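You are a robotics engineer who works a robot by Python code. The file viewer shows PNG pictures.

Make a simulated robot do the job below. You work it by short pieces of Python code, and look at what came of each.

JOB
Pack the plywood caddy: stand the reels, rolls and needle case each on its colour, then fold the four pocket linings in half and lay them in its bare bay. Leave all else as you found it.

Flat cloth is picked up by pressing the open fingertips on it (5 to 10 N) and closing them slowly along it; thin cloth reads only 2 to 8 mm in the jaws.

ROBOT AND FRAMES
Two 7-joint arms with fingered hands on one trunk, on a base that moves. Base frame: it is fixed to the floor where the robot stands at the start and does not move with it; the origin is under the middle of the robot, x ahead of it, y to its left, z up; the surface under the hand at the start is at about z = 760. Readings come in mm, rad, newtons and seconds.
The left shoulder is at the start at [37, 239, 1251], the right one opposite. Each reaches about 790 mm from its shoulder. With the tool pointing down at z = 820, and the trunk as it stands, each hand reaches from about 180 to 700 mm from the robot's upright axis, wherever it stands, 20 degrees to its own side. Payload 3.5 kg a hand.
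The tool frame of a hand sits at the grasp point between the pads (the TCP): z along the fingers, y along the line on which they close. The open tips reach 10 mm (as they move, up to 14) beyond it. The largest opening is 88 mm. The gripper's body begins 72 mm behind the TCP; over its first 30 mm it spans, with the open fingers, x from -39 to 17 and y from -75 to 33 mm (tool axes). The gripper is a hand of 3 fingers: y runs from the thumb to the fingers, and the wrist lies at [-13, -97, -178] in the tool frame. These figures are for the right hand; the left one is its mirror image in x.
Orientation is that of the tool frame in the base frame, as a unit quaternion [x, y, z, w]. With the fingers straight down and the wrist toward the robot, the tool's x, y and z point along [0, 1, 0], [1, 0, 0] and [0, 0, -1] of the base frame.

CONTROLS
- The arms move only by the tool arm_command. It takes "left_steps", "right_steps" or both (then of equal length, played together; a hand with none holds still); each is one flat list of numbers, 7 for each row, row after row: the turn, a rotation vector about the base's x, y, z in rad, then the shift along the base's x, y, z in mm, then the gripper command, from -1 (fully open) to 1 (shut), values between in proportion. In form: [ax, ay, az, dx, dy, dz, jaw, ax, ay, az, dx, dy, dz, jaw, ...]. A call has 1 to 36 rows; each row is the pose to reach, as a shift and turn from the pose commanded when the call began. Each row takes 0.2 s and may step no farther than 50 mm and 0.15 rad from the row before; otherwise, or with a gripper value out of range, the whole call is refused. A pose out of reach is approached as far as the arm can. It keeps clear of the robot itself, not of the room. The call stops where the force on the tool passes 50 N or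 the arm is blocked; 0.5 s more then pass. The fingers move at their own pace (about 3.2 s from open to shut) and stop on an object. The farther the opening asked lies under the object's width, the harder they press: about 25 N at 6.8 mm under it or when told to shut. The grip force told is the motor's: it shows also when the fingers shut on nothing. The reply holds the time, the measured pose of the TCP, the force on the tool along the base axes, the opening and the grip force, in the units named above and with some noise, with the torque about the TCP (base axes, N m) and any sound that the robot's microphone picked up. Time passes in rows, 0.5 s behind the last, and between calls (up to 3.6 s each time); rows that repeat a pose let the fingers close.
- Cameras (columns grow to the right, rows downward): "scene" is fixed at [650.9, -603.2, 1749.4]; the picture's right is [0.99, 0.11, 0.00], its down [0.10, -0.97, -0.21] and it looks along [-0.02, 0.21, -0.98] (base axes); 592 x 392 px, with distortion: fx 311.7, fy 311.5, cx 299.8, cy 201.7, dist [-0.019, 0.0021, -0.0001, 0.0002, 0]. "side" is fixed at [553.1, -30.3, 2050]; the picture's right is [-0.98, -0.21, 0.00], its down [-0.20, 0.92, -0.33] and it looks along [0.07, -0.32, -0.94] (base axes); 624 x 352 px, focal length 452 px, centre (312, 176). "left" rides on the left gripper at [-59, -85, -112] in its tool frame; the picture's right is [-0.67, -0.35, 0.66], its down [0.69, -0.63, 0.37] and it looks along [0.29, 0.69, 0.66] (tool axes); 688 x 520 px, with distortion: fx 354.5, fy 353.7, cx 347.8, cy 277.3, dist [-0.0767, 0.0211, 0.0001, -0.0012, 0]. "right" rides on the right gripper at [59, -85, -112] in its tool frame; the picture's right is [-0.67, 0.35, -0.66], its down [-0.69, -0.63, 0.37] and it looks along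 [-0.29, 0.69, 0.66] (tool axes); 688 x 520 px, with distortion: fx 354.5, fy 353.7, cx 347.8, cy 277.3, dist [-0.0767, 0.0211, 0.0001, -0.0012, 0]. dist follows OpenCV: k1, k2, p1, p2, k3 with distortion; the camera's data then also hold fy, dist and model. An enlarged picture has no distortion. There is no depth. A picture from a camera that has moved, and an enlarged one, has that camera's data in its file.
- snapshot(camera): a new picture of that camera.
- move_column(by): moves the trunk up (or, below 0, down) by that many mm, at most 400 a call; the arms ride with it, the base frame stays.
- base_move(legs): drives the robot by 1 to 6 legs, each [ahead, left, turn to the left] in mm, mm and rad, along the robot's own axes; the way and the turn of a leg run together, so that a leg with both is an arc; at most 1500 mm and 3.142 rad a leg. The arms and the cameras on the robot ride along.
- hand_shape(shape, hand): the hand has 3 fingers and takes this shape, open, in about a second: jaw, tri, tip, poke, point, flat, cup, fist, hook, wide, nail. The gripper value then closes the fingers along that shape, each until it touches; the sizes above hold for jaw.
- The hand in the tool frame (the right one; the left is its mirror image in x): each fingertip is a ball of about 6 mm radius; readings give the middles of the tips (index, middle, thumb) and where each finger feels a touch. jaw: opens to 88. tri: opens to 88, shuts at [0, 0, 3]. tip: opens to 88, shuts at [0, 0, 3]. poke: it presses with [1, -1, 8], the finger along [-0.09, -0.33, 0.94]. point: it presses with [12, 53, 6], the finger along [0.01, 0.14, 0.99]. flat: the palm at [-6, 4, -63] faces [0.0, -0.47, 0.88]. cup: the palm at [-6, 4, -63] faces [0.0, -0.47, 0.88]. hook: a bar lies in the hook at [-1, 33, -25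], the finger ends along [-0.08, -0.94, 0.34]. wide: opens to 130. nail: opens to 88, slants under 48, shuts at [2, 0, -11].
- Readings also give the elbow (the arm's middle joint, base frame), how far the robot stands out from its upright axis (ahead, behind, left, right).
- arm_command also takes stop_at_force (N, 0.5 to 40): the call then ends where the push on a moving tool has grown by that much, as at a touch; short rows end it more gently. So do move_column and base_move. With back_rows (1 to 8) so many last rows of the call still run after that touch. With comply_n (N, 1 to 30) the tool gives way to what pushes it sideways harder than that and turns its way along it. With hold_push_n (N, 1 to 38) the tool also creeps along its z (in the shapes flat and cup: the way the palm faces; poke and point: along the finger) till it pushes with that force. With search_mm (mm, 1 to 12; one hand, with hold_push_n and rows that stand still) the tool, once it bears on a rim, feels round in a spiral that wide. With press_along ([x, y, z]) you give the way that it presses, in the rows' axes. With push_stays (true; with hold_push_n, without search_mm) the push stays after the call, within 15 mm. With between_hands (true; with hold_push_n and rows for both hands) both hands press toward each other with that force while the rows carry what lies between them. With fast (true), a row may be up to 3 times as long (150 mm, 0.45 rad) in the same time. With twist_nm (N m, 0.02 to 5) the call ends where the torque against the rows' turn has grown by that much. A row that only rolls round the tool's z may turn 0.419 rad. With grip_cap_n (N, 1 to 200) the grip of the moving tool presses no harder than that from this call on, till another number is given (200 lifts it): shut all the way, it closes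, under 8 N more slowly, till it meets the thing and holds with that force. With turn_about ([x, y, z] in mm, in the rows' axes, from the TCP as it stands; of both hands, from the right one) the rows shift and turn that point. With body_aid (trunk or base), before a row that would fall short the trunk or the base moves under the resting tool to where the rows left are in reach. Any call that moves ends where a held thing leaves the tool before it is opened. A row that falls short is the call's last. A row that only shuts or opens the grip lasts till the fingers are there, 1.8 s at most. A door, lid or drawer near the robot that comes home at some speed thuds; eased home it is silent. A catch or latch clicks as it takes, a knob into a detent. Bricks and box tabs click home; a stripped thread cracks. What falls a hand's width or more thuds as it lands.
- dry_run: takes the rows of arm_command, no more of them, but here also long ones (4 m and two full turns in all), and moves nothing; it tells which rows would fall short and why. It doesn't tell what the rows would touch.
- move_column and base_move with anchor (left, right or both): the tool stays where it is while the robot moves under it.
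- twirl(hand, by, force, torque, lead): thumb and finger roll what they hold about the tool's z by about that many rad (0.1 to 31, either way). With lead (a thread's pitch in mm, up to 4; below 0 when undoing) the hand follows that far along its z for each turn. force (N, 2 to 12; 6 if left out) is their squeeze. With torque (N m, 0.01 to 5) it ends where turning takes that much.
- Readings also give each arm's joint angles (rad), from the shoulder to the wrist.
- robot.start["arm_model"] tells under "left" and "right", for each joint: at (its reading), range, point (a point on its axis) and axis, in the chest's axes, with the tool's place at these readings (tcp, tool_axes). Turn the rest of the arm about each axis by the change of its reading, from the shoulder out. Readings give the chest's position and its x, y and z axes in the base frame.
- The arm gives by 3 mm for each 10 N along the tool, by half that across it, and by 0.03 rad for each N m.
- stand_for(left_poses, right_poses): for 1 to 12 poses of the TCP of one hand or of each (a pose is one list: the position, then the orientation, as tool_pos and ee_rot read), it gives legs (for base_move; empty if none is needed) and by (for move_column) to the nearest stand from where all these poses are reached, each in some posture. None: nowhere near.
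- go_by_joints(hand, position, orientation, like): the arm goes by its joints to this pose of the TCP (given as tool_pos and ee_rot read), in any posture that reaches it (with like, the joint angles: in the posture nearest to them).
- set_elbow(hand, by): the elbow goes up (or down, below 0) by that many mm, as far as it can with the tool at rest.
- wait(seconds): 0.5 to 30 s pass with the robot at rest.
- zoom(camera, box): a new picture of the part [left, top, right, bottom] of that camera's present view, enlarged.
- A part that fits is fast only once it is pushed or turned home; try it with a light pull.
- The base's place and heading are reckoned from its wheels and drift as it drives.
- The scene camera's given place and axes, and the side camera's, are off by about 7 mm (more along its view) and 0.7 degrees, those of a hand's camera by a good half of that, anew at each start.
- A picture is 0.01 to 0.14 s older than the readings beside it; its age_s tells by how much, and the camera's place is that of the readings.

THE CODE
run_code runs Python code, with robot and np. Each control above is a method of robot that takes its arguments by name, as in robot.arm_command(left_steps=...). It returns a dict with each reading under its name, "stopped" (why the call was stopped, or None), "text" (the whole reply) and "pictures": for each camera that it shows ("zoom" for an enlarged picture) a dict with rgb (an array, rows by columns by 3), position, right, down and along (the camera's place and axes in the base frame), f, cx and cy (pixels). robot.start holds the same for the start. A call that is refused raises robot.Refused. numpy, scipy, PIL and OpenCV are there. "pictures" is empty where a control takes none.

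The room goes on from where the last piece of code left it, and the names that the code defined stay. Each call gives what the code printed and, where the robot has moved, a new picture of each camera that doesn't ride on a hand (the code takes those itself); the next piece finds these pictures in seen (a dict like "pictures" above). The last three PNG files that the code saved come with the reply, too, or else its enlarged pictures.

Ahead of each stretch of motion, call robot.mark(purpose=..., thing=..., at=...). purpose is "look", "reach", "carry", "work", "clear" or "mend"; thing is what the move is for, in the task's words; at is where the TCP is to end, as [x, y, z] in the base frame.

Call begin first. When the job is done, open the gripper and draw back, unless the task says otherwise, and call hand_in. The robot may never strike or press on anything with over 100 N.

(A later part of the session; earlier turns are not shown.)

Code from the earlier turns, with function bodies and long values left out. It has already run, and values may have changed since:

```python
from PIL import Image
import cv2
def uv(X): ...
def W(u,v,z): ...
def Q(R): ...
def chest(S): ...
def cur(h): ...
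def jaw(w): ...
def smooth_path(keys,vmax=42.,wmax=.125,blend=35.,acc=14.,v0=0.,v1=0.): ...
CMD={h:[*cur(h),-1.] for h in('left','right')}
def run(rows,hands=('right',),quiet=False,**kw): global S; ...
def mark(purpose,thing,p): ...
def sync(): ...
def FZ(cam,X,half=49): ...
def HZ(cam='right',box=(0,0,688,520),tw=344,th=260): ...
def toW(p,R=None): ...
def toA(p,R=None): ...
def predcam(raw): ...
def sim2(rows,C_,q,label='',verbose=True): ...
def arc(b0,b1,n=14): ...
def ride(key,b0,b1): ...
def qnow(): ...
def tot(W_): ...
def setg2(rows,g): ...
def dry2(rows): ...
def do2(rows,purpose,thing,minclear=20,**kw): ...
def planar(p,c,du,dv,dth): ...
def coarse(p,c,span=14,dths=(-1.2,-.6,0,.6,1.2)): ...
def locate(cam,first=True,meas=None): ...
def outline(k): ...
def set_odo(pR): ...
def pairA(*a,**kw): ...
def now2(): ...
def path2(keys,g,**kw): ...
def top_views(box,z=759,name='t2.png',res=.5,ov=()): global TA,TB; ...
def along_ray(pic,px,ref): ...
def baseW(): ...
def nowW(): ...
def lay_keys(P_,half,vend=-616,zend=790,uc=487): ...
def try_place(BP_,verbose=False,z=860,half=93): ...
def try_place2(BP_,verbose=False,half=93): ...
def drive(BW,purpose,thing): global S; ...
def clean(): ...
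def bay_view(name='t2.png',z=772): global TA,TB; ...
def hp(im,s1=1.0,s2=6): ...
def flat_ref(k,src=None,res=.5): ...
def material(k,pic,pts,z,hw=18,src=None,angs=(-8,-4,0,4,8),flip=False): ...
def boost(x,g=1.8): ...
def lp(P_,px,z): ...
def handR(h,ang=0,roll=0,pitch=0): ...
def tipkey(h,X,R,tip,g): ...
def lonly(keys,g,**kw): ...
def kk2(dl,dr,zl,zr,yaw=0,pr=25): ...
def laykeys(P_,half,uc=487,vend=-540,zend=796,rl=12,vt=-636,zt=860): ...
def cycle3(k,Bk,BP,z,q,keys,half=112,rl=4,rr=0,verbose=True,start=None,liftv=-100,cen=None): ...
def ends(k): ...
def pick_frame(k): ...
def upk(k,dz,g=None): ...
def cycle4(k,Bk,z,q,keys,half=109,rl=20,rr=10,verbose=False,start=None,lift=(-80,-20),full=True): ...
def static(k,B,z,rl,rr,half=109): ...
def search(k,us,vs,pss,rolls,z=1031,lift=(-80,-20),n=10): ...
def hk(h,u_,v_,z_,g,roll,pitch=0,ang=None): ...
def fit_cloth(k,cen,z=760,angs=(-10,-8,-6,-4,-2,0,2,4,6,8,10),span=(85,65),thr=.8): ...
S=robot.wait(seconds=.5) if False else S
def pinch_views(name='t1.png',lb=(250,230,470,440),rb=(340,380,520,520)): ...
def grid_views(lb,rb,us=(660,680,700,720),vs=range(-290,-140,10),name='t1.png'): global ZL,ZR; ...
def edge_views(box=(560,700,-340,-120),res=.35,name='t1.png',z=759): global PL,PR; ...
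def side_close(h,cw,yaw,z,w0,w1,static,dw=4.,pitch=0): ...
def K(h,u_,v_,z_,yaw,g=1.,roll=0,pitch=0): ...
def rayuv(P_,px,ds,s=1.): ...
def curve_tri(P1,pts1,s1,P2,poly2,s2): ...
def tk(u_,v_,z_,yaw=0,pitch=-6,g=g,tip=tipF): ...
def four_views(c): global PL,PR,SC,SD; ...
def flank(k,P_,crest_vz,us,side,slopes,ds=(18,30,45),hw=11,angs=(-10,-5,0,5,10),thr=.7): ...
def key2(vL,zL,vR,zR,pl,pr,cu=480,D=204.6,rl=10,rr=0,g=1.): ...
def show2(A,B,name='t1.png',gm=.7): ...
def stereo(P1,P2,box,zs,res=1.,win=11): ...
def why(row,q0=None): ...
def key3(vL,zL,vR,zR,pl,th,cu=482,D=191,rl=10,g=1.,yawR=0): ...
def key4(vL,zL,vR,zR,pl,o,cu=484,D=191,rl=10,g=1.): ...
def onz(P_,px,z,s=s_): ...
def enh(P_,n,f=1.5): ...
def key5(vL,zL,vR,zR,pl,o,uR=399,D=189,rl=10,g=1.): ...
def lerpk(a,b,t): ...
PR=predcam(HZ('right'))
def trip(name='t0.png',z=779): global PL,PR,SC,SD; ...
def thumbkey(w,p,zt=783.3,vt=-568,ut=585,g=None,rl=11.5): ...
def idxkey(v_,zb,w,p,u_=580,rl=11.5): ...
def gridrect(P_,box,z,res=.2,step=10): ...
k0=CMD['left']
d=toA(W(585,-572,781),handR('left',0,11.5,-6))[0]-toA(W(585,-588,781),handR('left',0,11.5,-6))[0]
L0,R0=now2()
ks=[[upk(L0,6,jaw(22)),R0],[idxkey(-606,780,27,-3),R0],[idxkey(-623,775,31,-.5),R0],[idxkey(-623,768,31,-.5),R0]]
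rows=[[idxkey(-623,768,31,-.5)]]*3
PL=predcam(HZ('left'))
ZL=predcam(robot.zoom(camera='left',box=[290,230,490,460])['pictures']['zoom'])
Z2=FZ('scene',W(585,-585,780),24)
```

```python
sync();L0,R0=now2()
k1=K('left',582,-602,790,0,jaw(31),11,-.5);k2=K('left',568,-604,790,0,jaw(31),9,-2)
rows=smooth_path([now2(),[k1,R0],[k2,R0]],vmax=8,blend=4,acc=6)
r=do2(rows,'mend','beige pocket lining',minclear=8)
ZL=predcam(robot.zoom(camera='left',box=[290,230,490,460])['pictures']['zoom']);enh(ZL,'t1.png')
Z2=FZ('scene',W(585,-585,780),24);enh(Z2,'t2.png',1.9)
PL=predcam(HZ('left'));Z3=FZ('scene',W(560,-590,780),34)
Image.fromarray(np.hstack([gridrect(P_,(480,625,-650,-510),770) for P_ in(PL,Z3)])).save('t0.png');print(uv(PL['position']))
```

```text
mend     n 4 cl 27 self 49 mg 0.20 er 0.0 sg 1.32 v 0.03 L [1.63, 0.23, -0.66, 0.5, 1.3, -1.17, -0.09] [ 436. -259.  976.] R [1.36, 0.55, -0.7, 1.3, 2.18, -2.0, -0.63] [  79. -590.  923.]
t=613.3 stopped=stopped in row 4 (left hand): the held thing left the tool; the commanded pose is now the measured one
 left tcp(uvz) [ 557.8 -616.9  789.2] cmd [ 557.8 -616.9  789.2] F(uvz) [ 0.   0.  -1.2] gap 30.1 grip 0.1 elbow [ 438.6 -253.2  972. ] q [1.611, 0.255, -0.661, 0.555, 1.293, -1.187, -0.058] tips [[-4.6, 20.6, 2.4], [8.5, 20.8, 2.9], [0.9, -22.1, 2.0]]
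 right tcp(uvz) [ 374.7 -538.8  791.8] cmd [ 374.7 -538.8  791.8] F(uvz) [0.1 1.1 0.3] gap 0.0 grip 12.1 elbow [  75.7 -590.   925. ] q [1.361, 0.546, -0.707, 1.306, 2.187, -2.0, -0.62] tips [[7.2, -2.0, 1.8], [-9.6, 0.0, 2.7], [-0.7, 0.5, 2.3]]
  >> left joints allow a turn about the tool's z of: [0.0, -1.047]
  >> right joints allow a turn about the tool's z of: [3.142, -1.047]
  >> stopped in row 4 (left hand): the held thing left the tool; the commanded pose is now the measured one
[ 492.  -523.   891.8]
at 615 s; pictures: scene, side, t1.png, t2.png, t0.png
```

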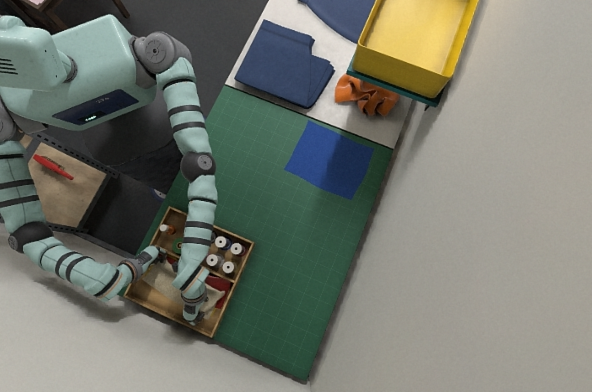

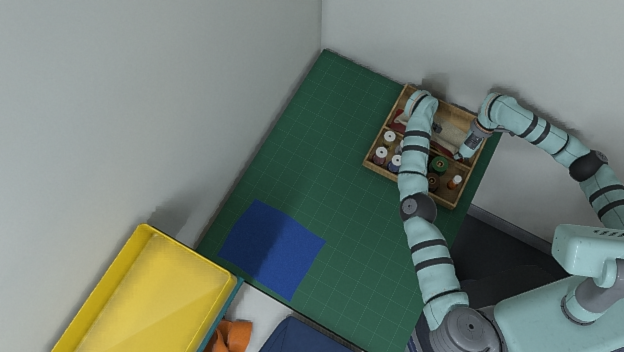

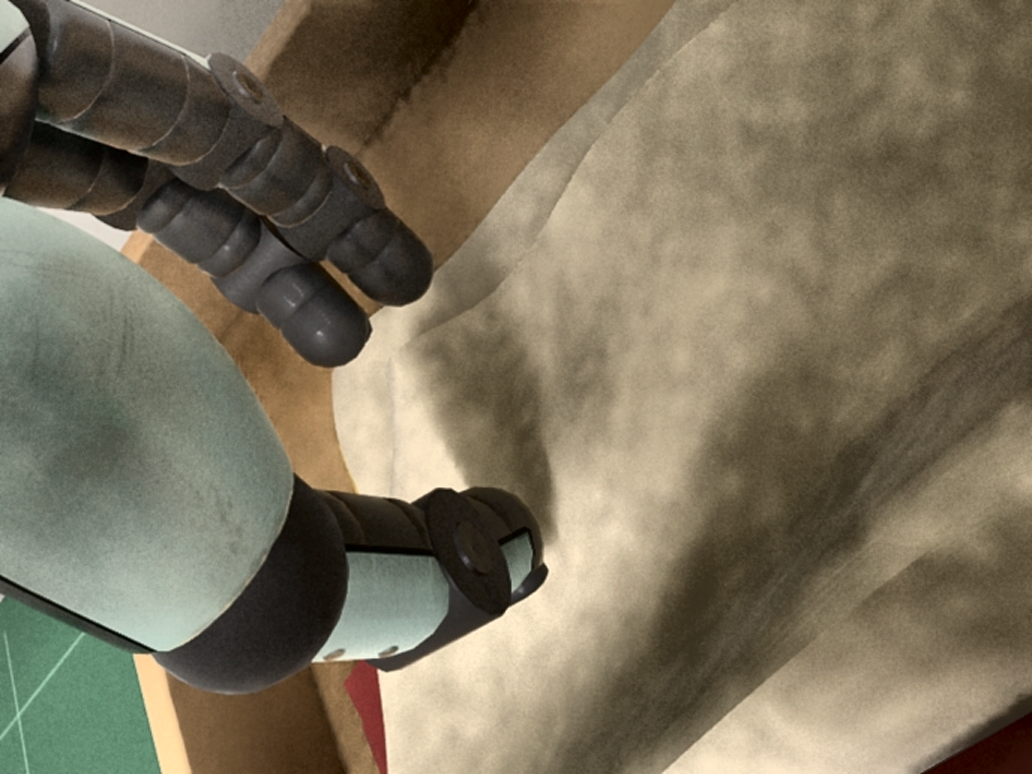

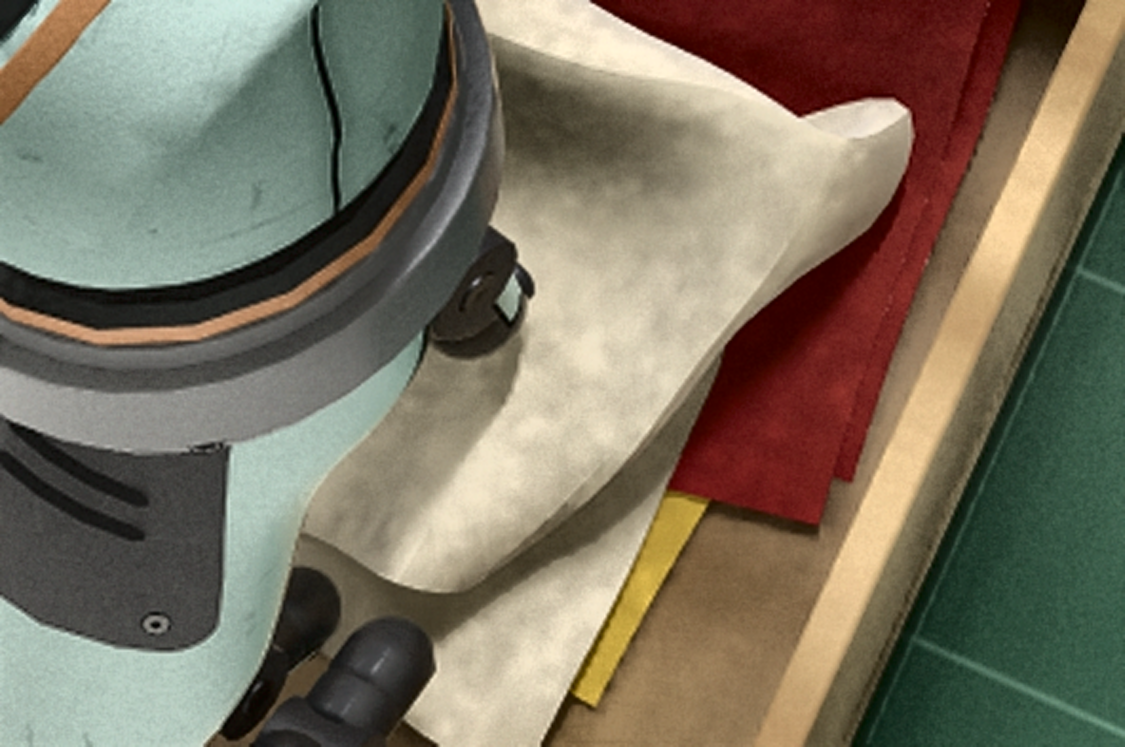

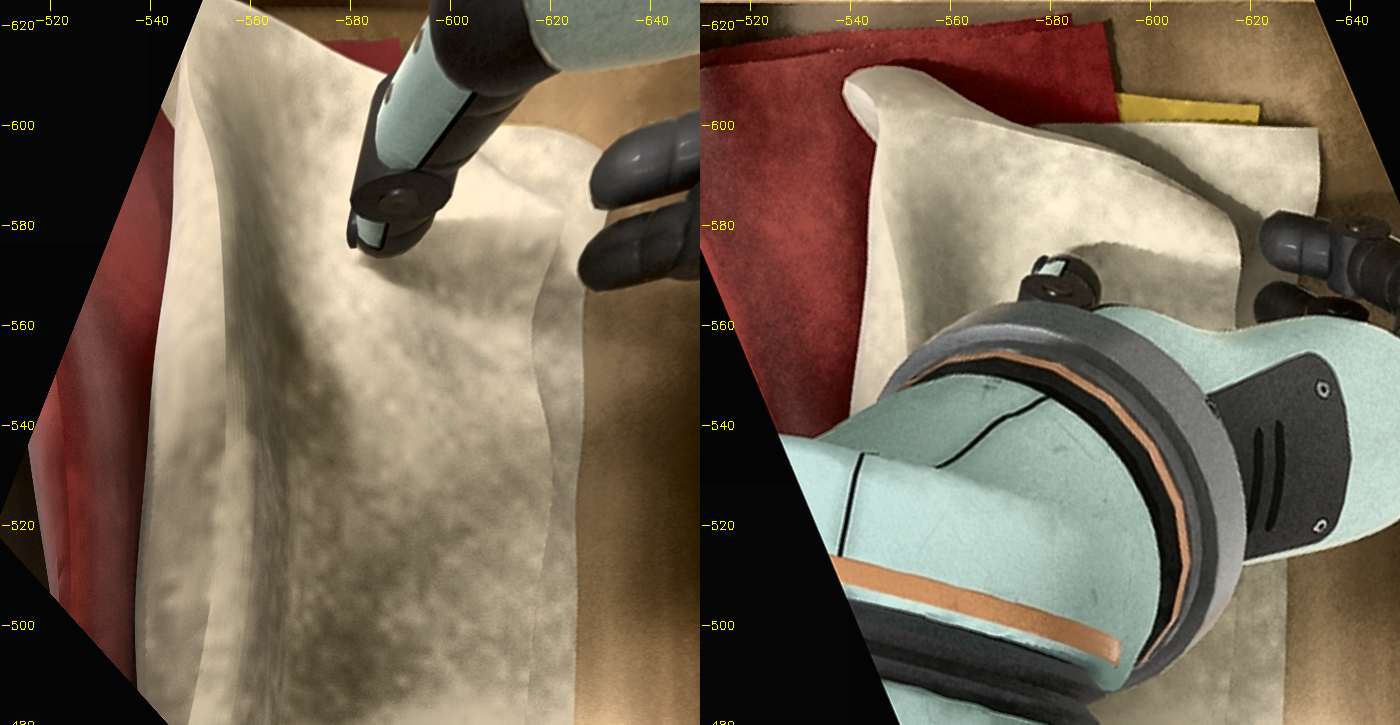

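```python
L0,R0=now2()
ks=[K('left',572,-596,806,0,jaw(28),9,0),K('left',586,-556,808,-2,jaw(24),10,0),K('left',587,-552,787,-2,jaw(24),10,0)]
rows=smooth_path([now2()]+[[k,R0] for k in ks],vmax=16,blend=8,acc=8)
rows=[[(a[0],a[1],jaw(24)),R0] for a,_ in rows]
r=do2(rows,'mend','beige pocket lining',minclear=8)
ZL=predcam(robot.zoom(camera='left',box=[290,230,490,460])['pictures']['zoom']);enh(ZL,'t1.png')
Z2=FZ('scene',W(585,-570,780),24);enh(Z2,'t2.png',1.9)
```

```text
mend     n 7 cl 27 self 51 mg 0.28 er 0.0 sg 1.32 v 0.12 L [1.42, 0.45, -0.65, 0.98, 1.31, -1.28, 0.04] [ 489. -193.  930.] R [1.36, 0.55, -0.7, 1.3, 2.18, -2.0, -0.63] [  79. -591.  922.]
t=617.2 stopped=None
 left tcp(uvz) [ 576.6 -562.7  788.5] cmd [ 577.3 -565.3  788.1] F(uvz) [ 0.1 -0.3  0.2] gap 24.5 grip 0.1 elbow [ 487.6 -186.5  930. ] q [1.403, 0.468, -0.637, 1.014, 1.309, -1.302, 0.065] tips [[-4.8, 17.8, 2.6], [8.9, 18.2, 2.6], [-0.2, -18.9, 2.9]]
 right tcp(uvz) [ 374.9 -538.4  791.7] cmd [ 374.7 -538.8  791.8] F(uvz) [0.5 1.4 1. ] gap 0.0 grip 11.8 elbow [  76.7 -589.7  925. ] q [1.361, 0.546, -0.707, 1.304, 2.185, -2.0, -0.621] tips [[2.6, -4.5, 0.7], [-12.1, 1.8, 4.9], [-4.4, 1.6, 0.7]]
  >> left joints allow a turn about the tool's z of: [0.524, -1.745]
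  >> right joints allow a turn about the tool's z of: [3.142, -3.316]
at 618 s; pictures: scene, side, t1.png, t2.png
```

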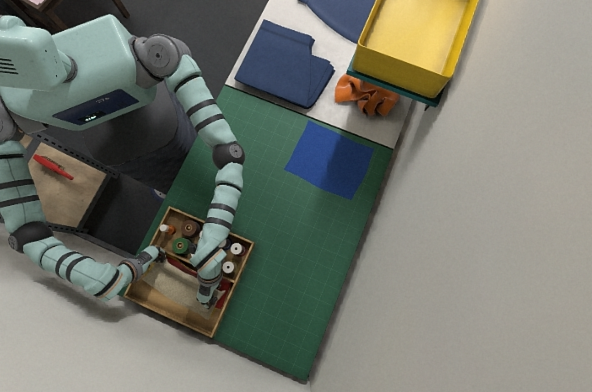

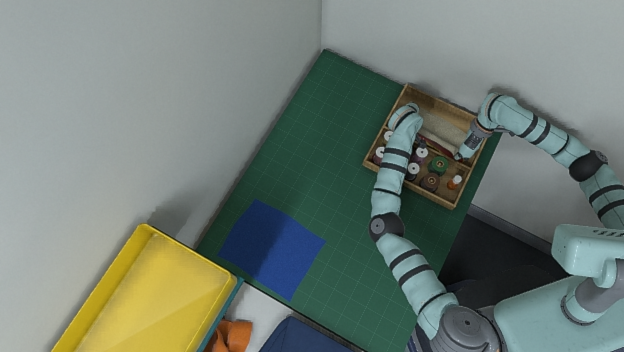

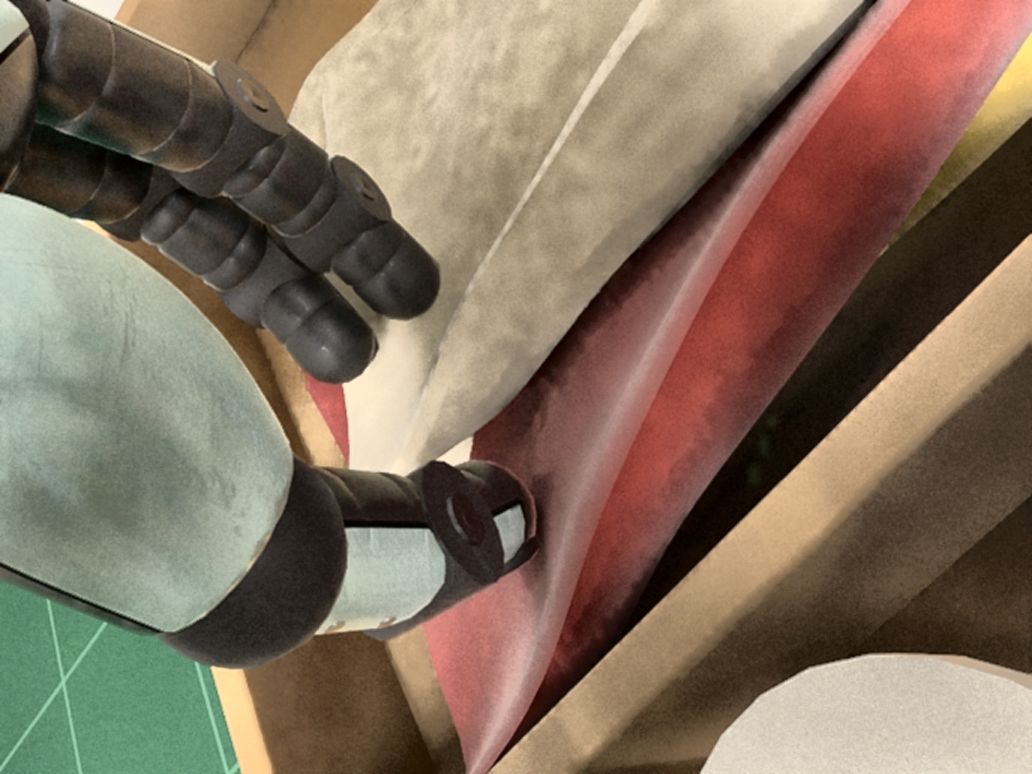

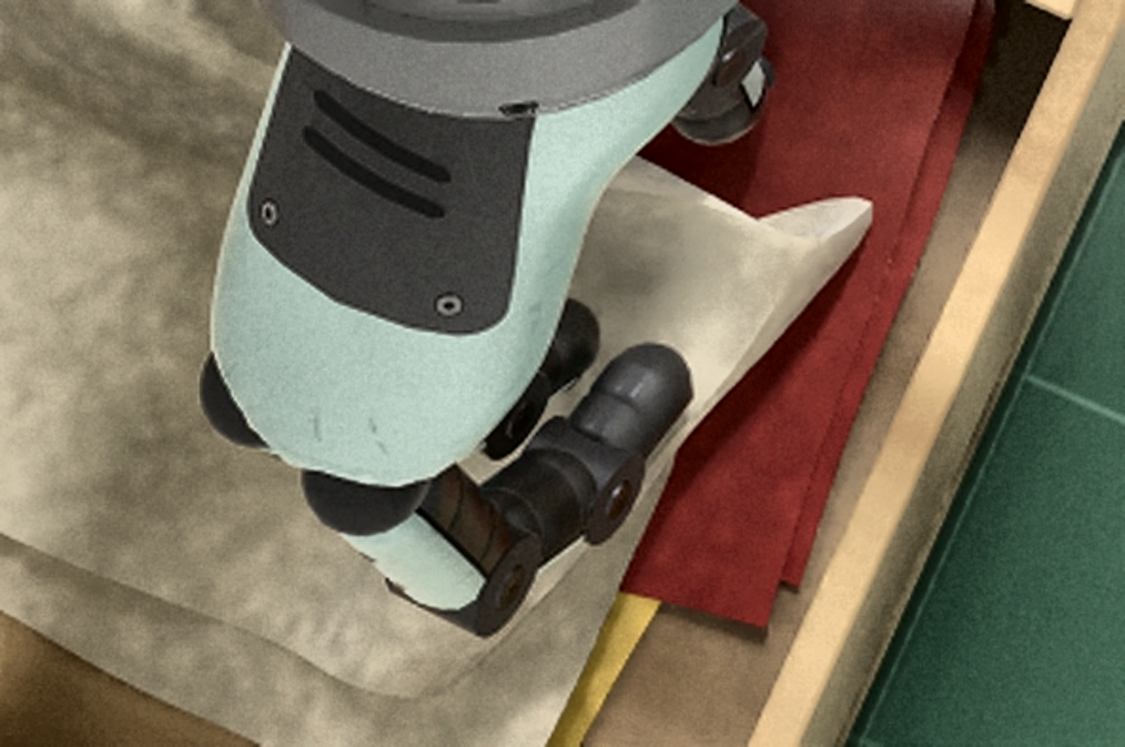

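```python
L0,R0=now2()
seq=[(-553,785.5,20),(-553,784,15),(-552,783,9),(-551,783,0),(-551,783,0),(-551,783,0)]
rows=[[K('left',587,v_,z_,-2,jaw(w),10,0),R0] for v_,z_,w in seq]
r=do2(rows,'mend','beige pocket lining',minclear=8,grip_cap_n=14)
ZL=predcam(robot.zoom(camera='left',box=[290,230,490,460])['pictures']['zoom']);enh(ZL,'t1.png')
Z2=FZ('scene',W(585,-570,780),24);enh(Z2,'t2.png',1.9)
```

```text
mend     n 6 cl 27 self 82 mg 0.66 er 0.0 sg 1.32 v 0.05 L [1.41, 0.45, -0.64, 0.98, 1.3, -1.28, 0.04] [ 488. -192.  927.] R [1.36, 0.55, -0.7, 1.3, 2.18, -2.0, -0.63] [  79. -591.  922.]
t=622.8 stopped=None
 left tcp(uvz) [ 577.  -562.3  784.4] cmd [ 577.3 -564.3  784.1] F(uvz) [ 1.1 -0.5  1. ] gap 0.0 grip 14.1 elbow [ 486.4 -185.8  928. ] q [1.398, 0.466, -0.637, 1.009, 1.304, -1.293, 0.056] tips [[-6.8, 2.5, 4.2], [9.6, 0.8, 2.4], [-0.5, -6.9, 2.8]]
 right tcp(uvz) [ 374.9 -538.5  791.7] cmd [ 374.7 -538.8  791.8] F(uvz) [0.5 1.1 0.7] gap 0.0 grip 14.4 elbow [  76.7 -589.7  924. ] q [1.361, 0.546, -0.707, 1.304, 2.185, -2.0, -0.621] tips [[7.2, -2.2, 1.9], [-8.4, 2.1, 3.6], [-2.0, 2.0, 2.0]]
  >> left_mean force: [0.86, -0.72, 0.95]
  >> right_mean force: [0.82, 0.95, 0.89]
  >> left joints allow a turn about the tool's z of: [0.524, -1.745]
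  >> right joints allow a turn about the tool's z of: [3.142, -3.316]
at 624 s; pictures: scene, side, t1.png, t2.png
```

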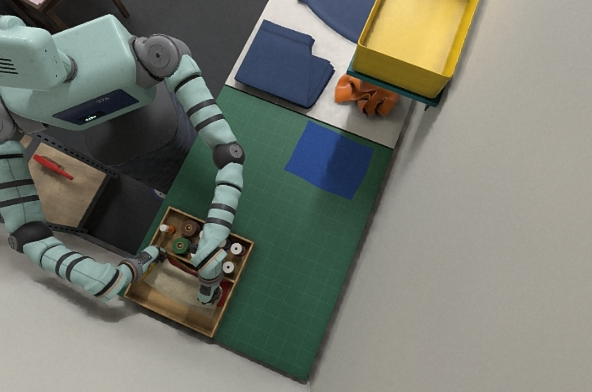

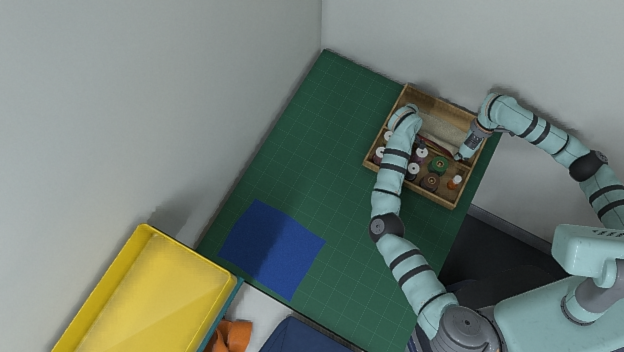

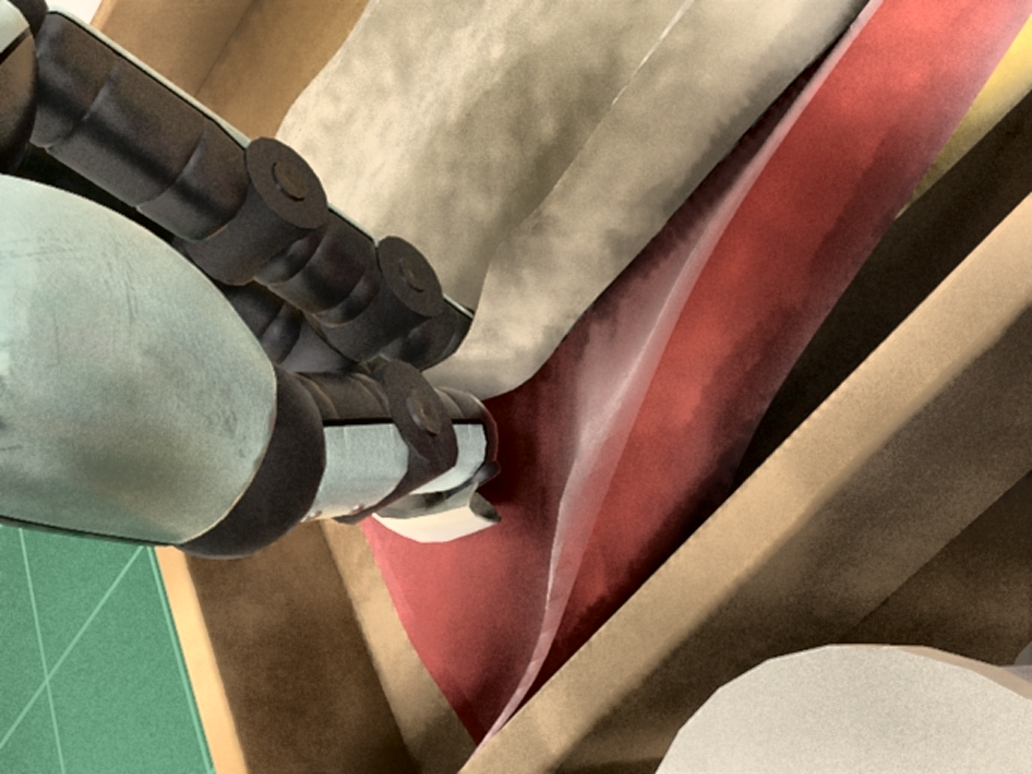

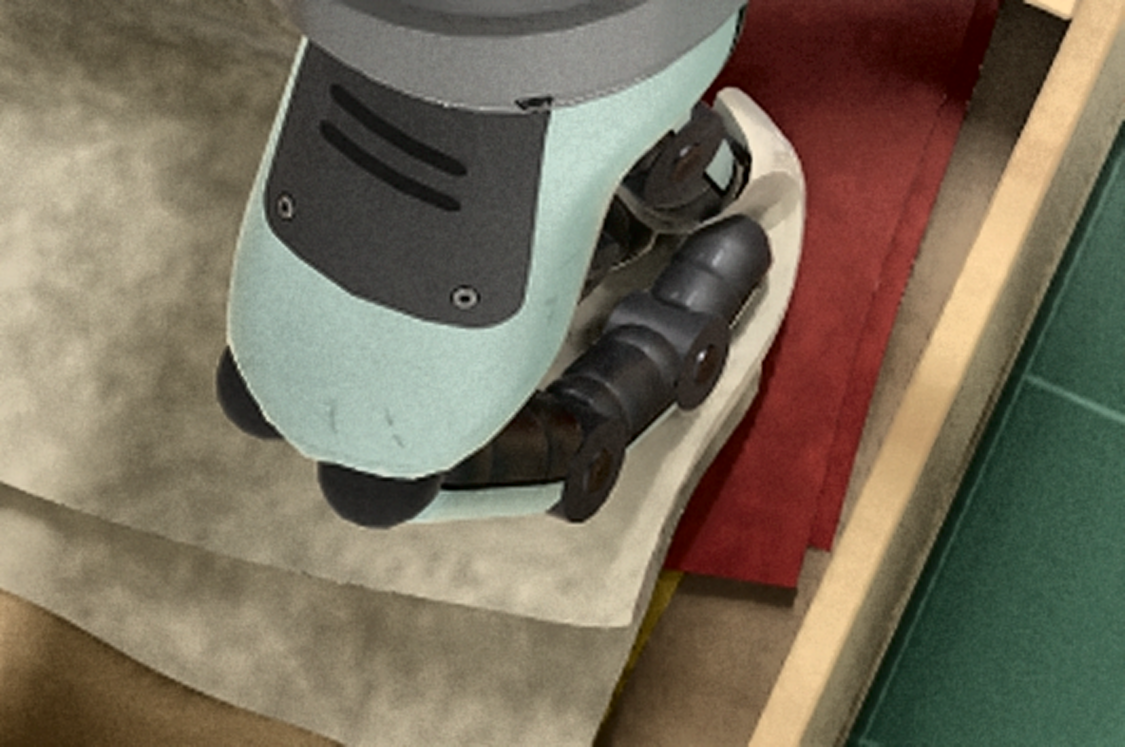

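```python
L0,R0=now2()
PRw=uv(toW(R0[0]));print(PRw)
def lk(v_,z_,pitch,D=203,rl=10,g=1.,fy=.75):
    du=np.sqrt(D**2-(v_-PRw[1])**2-(z_-PRw[2])**2);a=np.degrees(np.arctan2(v_-PRw[1],du))
    return K('left',PRw[0]+du,v_,z_,-2+fy*(a+5.6),g,rl,pitch)
ks=[lk(-558,800,4),lk(-575,822,10),lk(-598,838,17),lk(-612,842,21)]
print([uv(toW(k[0])).round().tolist() for k in ks])
rows=setg2(smooth_path([now2()]+[[k,R0] for k in ks],vmax=11,blend=8),1.)
r=do2(rows,'mend','beige pocket lining',minclear=8)
trip('t0.png',772)
Z2=FZ('scene',W(570,-610,790),30);enh(Z2,'t2.png',1.9)
Image.fromarray(cv2.resize(PL['rgb'],(1200,int(1200*520/688)))).save('t1.png')
```

```text
[ 383.7 -531.4  790.7]
[[585.0, -558.0, 800.0], [579.0, -575.0, 822.0], [570.0, -598.0, 838.0], [563.0, -612.0, 842.0]]
mend     n 9 cl 27 self 85 mg 0.56 er 0.0 sg 1.32 v 0.10 L [1.43, 0.37, -0.46, 0.86, 1.53, -1.04, -0.5] [ 475. -208.  930.] R [1.36, 0.55, -0.7, 1.3, 2.18, -2.0, -0.63] [  79. -591.  922.]
t=627.9 stopped=None
 left tcp(uvz) [ 550.9 -623.5  843.3] cmd [ 551.4 -624.5  843.1] F(uvz) [-0.2  0.3 -0.8] gap 0.0 grip 14.0 elbow [ 473.8 -203.1  929. ] q [1.417, 0.386, -0.459, 0.904, 1.515, -1.045, -0.464] tips [[-6.8, 2.5, 4.2], [10.0, 0.1, 2.8], [-0.1, -5.8, 4.0]]
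 right tcp(uvz) [ 374.8 -538.8  791.6] cmd [ 374.7 -538.8  791.8] F(uvz) [0.6 1.  0.8] gap 0.0 grip 3.3 elbow [  76.7 -589.7  925. ] q [1.361, 0.546, -0.707, 1.304, 2.185, -2.0, -0.621] tips [[9.3, 0.8, 3.6], [-10.4, 0.6, 2.4], [-0.2, 3.2, 0.1]]
  >> left joints allow a turn about the tool's z of: [0.349, -2.094]
  >> right joints allow a turn about the tool's z of: [3.142, -3.316]
at 628 s; pictures: scene, side, t0.png, t2.png, t1.png
```

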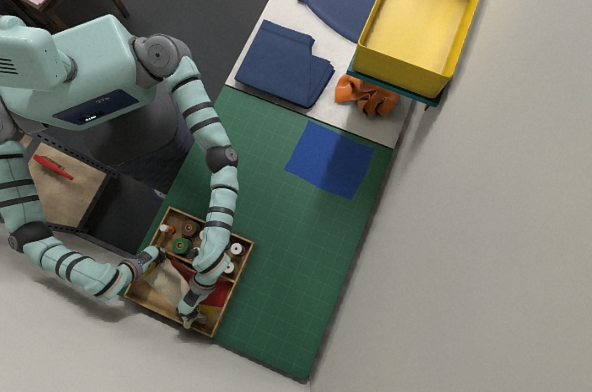

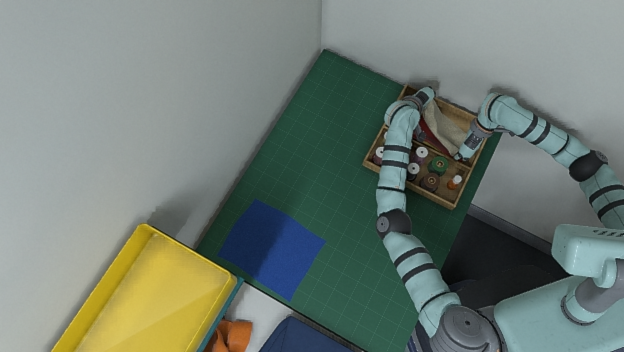

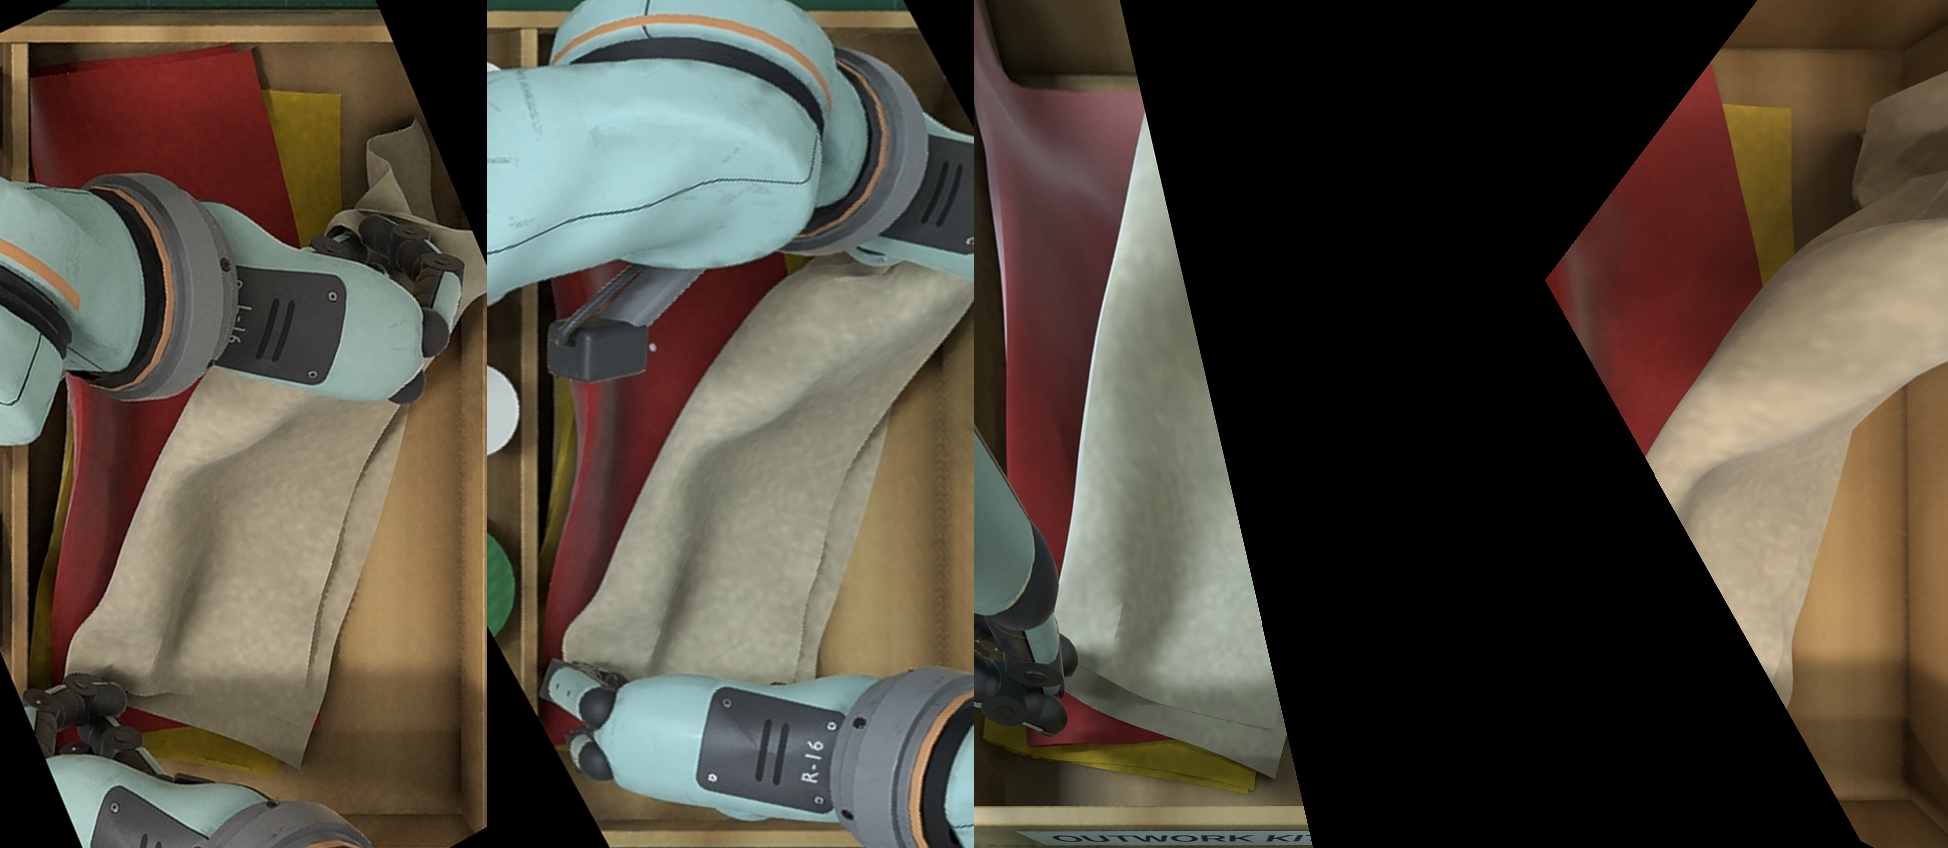

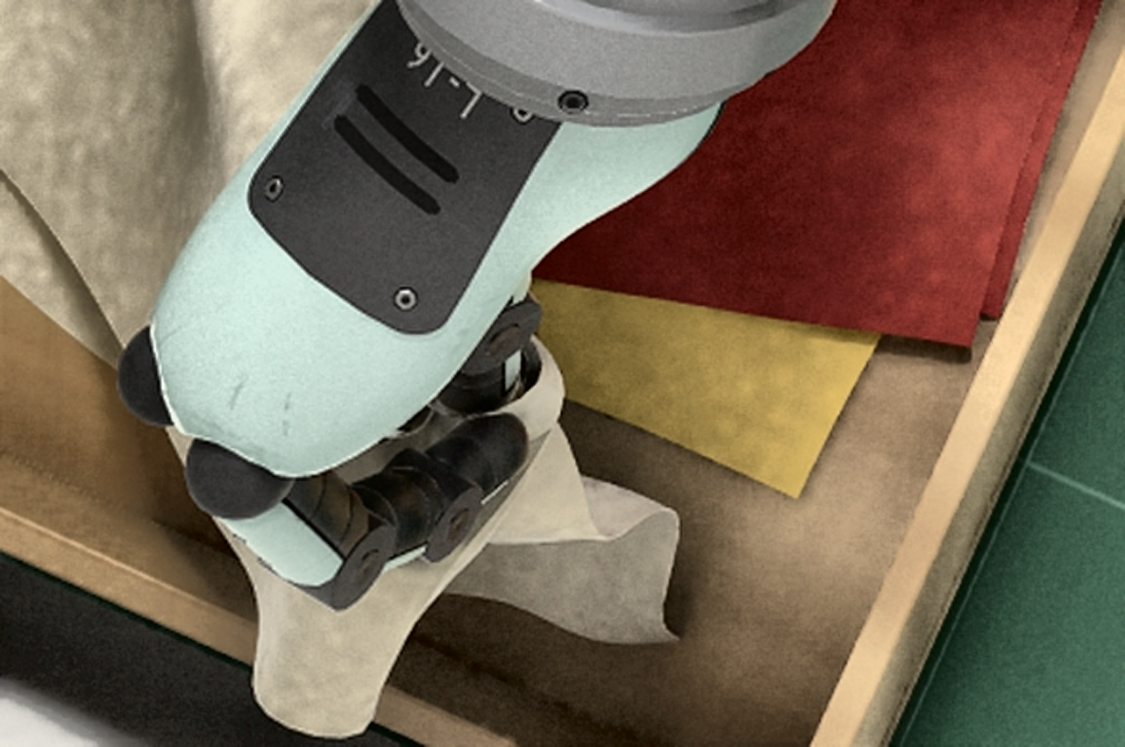

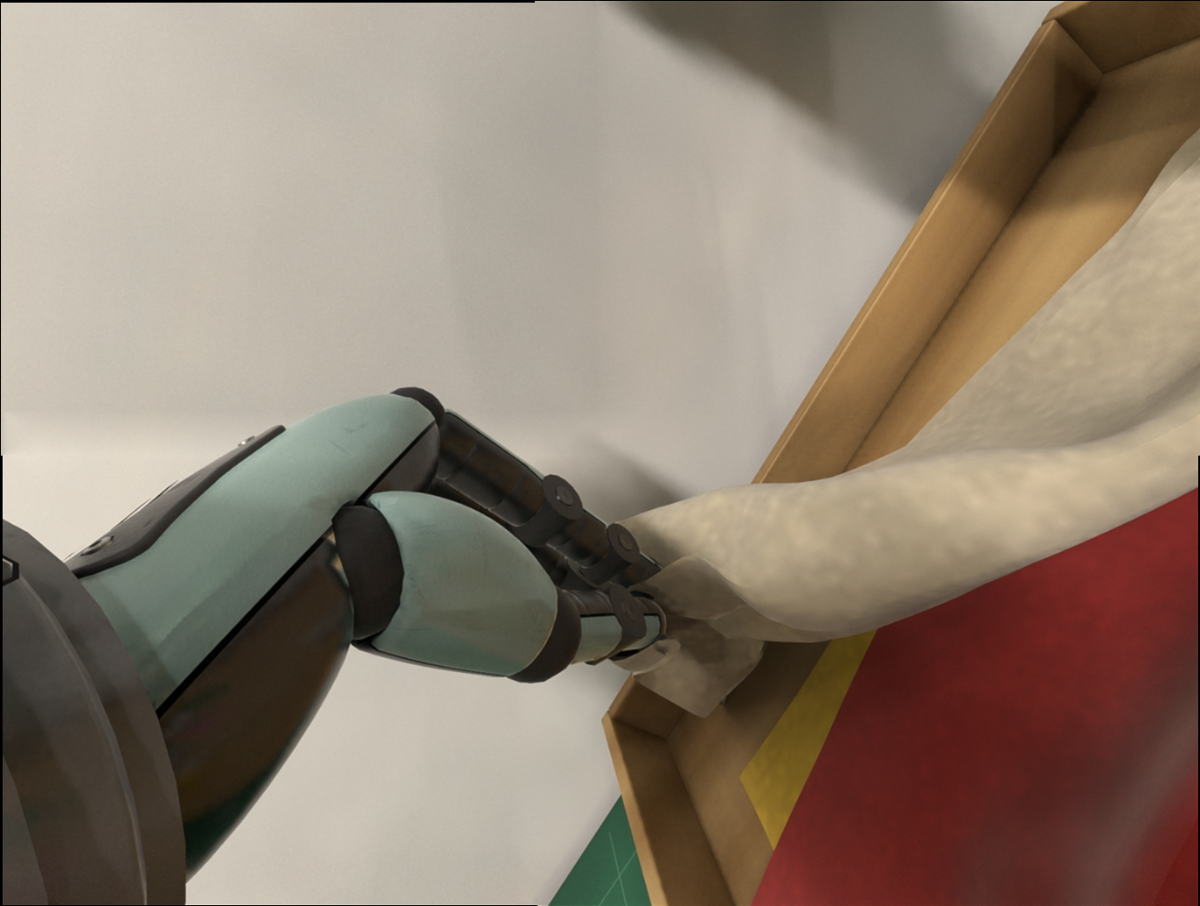

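```python
Z2=FZ('scene',W(562,-650,815),16);enh(Z2,'t0.png',1.7)
Z3=FZ('side',W(550,-650,815),30);enh(Z3,'t1.png',1.7)
Image.fromarray(cv2.resize(PR['rgb'],(1200,int(1200*520/688)))).save('t2.png')
print(uv(Z3['position']))
```

```text
[ 533.6  128.3 2052.9]
at 628 s; pictures: t0.png, t1.png, t2.png
```

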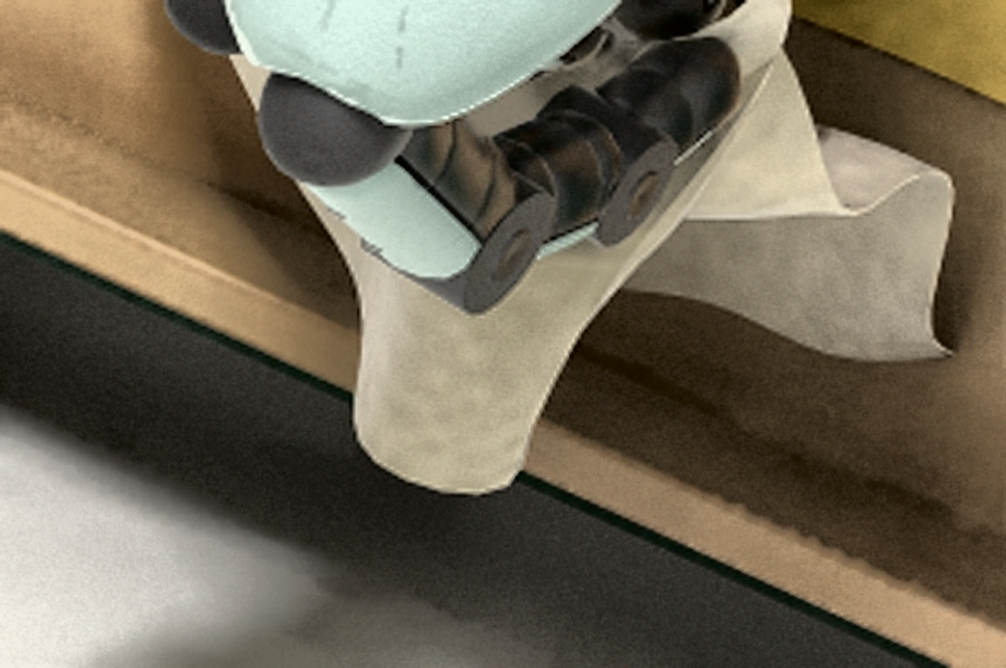

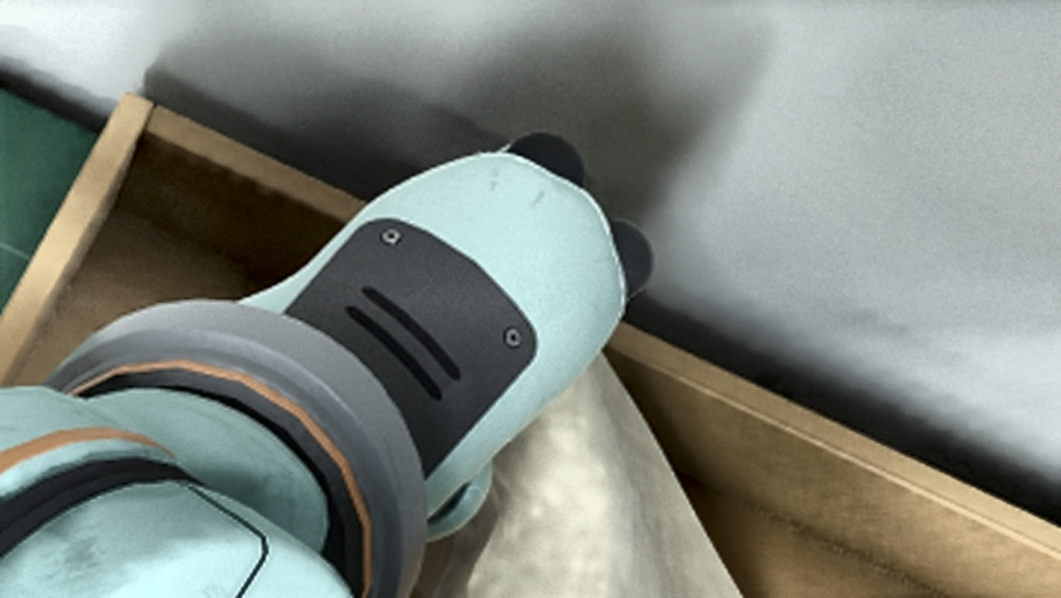

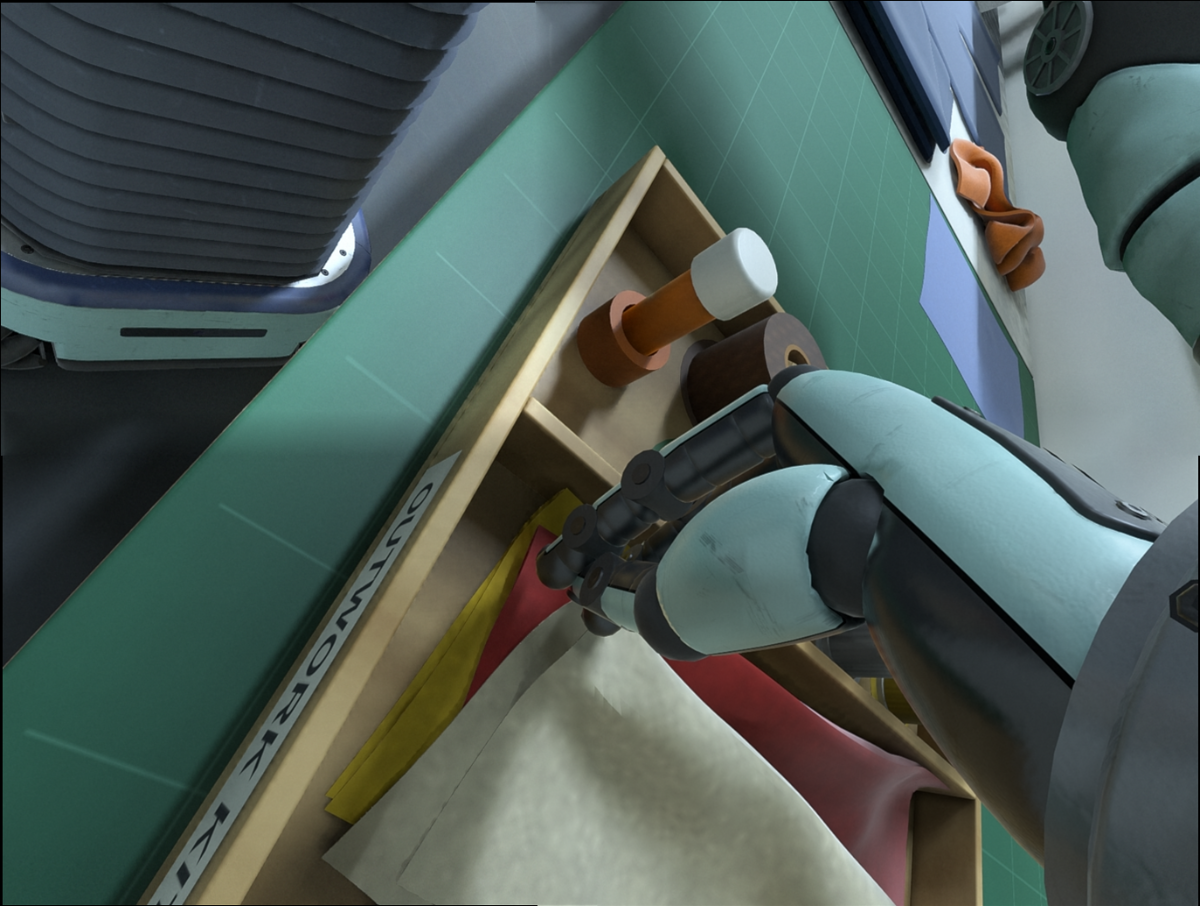

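```python
Lw,Lr=toW(*cur('left'));print(uv(Lw))
for z in(840,830,820,810,800):
    c=onz(Z2,(515,485),z,1/1.7);print(z,c,np.linalg.norm(c-uv(Lw)).round(),(Lr.T@(W(*c)-Lw)).round())
print('bot',[onz(Z2,(953,352),z,1/1.7).tolist() for z in(766,775)])
ks=[K('left',570,-596,834,-14,1.,10,18),K('left',579,-590,815,-10,1.,10,14),K('left',585,-587,799,-7,1.,10,11),K('left',588,-582,787,-6,1.,10,9)]
for z in(830,815):
    c=Lr.T@(W(*onz(Z2,(515,485),z,1/1.7))-Lw)
    print([uv(toW(k[0],k[1])[0]+toW(k[0],k[1])[1]@c).round().tolist() for k in ks])
```

```text
[ 562.3 -611.   842.2]
840 [ 574. -656.  840.] 47.0 [20. 37. 20.]
830 [ 572. -659.  830.] 50.0 [17. 36. 30.]
820 [ 570. -662.  820.] 56.0 [14. 36. 41.]
810 [ 567. -665.  810.] 63.0 [10. 36. 51.]
800 [ 565. -668.  800.] 71.0 [ 7. 36. 61.]
bot [[597.0, -645.0, 766.0], [599.0, -643.0, 775.0]]
[[581.0, -643.0, 820.0], [594.0, -635.0, 798.0], [602.0, -630.0, 779.0], [606.0, -624.0, 766.0]]
[[578.0, -647.0, 804.0], [591.0, -639.0, 782.0], [600.0, -633.0, 764.0], [604.0, -627.0, 750.0]]
at 628 s; pictures: none, as the robot has not moved
```

```python
L0,R0=now2()
ks=[K('left',570,-598,834,-15,1.,10,20),K('left',579,-595,815,-12,1.,10,18),K('left',584,-590,799,-9,1.,10,15),K('left',586,-583,787,-8,1.,10,10)]
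rows=setg2(smooth_path([now2()]+[[k,R0] for k in ks],vmax=10,blend=8),1.)
r=do2(rows,'carry','beige pocket lining',minclear=8)
trip('t0.png',772)
Z2=FZ('scene',W(575,-600,780),30);enh(Z2,'t2.png',1.9)
Image.fromarray(cv2.resize(PL['rgb'],(1200,int(1200*520/688)))).save('t1.png')
```

```text
carry    n 8 cl 25 self 87 mg 0.57 er 0.0 sg 1.32 v 0.04 L [1.4, 0.4, -0.56, 0.87, 1.36, -1.08, -0.27] [ 478. -200.  922.] R [1.36, 0.55, -0.7, 1.3, 2.18, -2.0, -0.63] [  79. -591.  922.]
t=629.9 stopped=None
 left tcp(uvz) [ 575.  -594.5  788.5] cmd [ 575.4 -596.2  788.1] F(uvz) [-0.6 -0.3  0.6] gap 0.0 grip 13.4 elbow [ 477.2 -193.7  921. ] q [1.384, 0.412, -0.548, 0.906, 1.36, -1.086, -0.262] tips [[-6.8, 2.5, 4.2], [10.0, 0.1, 2.8], [-0.1, -5.8, 4.0]]
 right tcp(uvz) [ 374.9 -538.6  791.6] cmd [ 374.7 -538.8  791.8] F(uvz) [0.5 1.3 0.8] gap 0.0 grip 2.9 elbow [  76.7 -589.7  925. ] q [1.361, 0.546, -0.707, 1.304, 2.185, -2.0, -0.621] tips [[9.3, 0.8, 3.6], [-10.4, 0.6, 2.4], [-0.9, 3.3, -1.3]]
  >> left joints allow a turn about the tool's z of: [0.349, -1.92]
  >> right joints allow a turn about the tool's z of: [3.142, -3.316]
at 630 s; pictures: scene, side, t0.png, t2.png, t1.png
```

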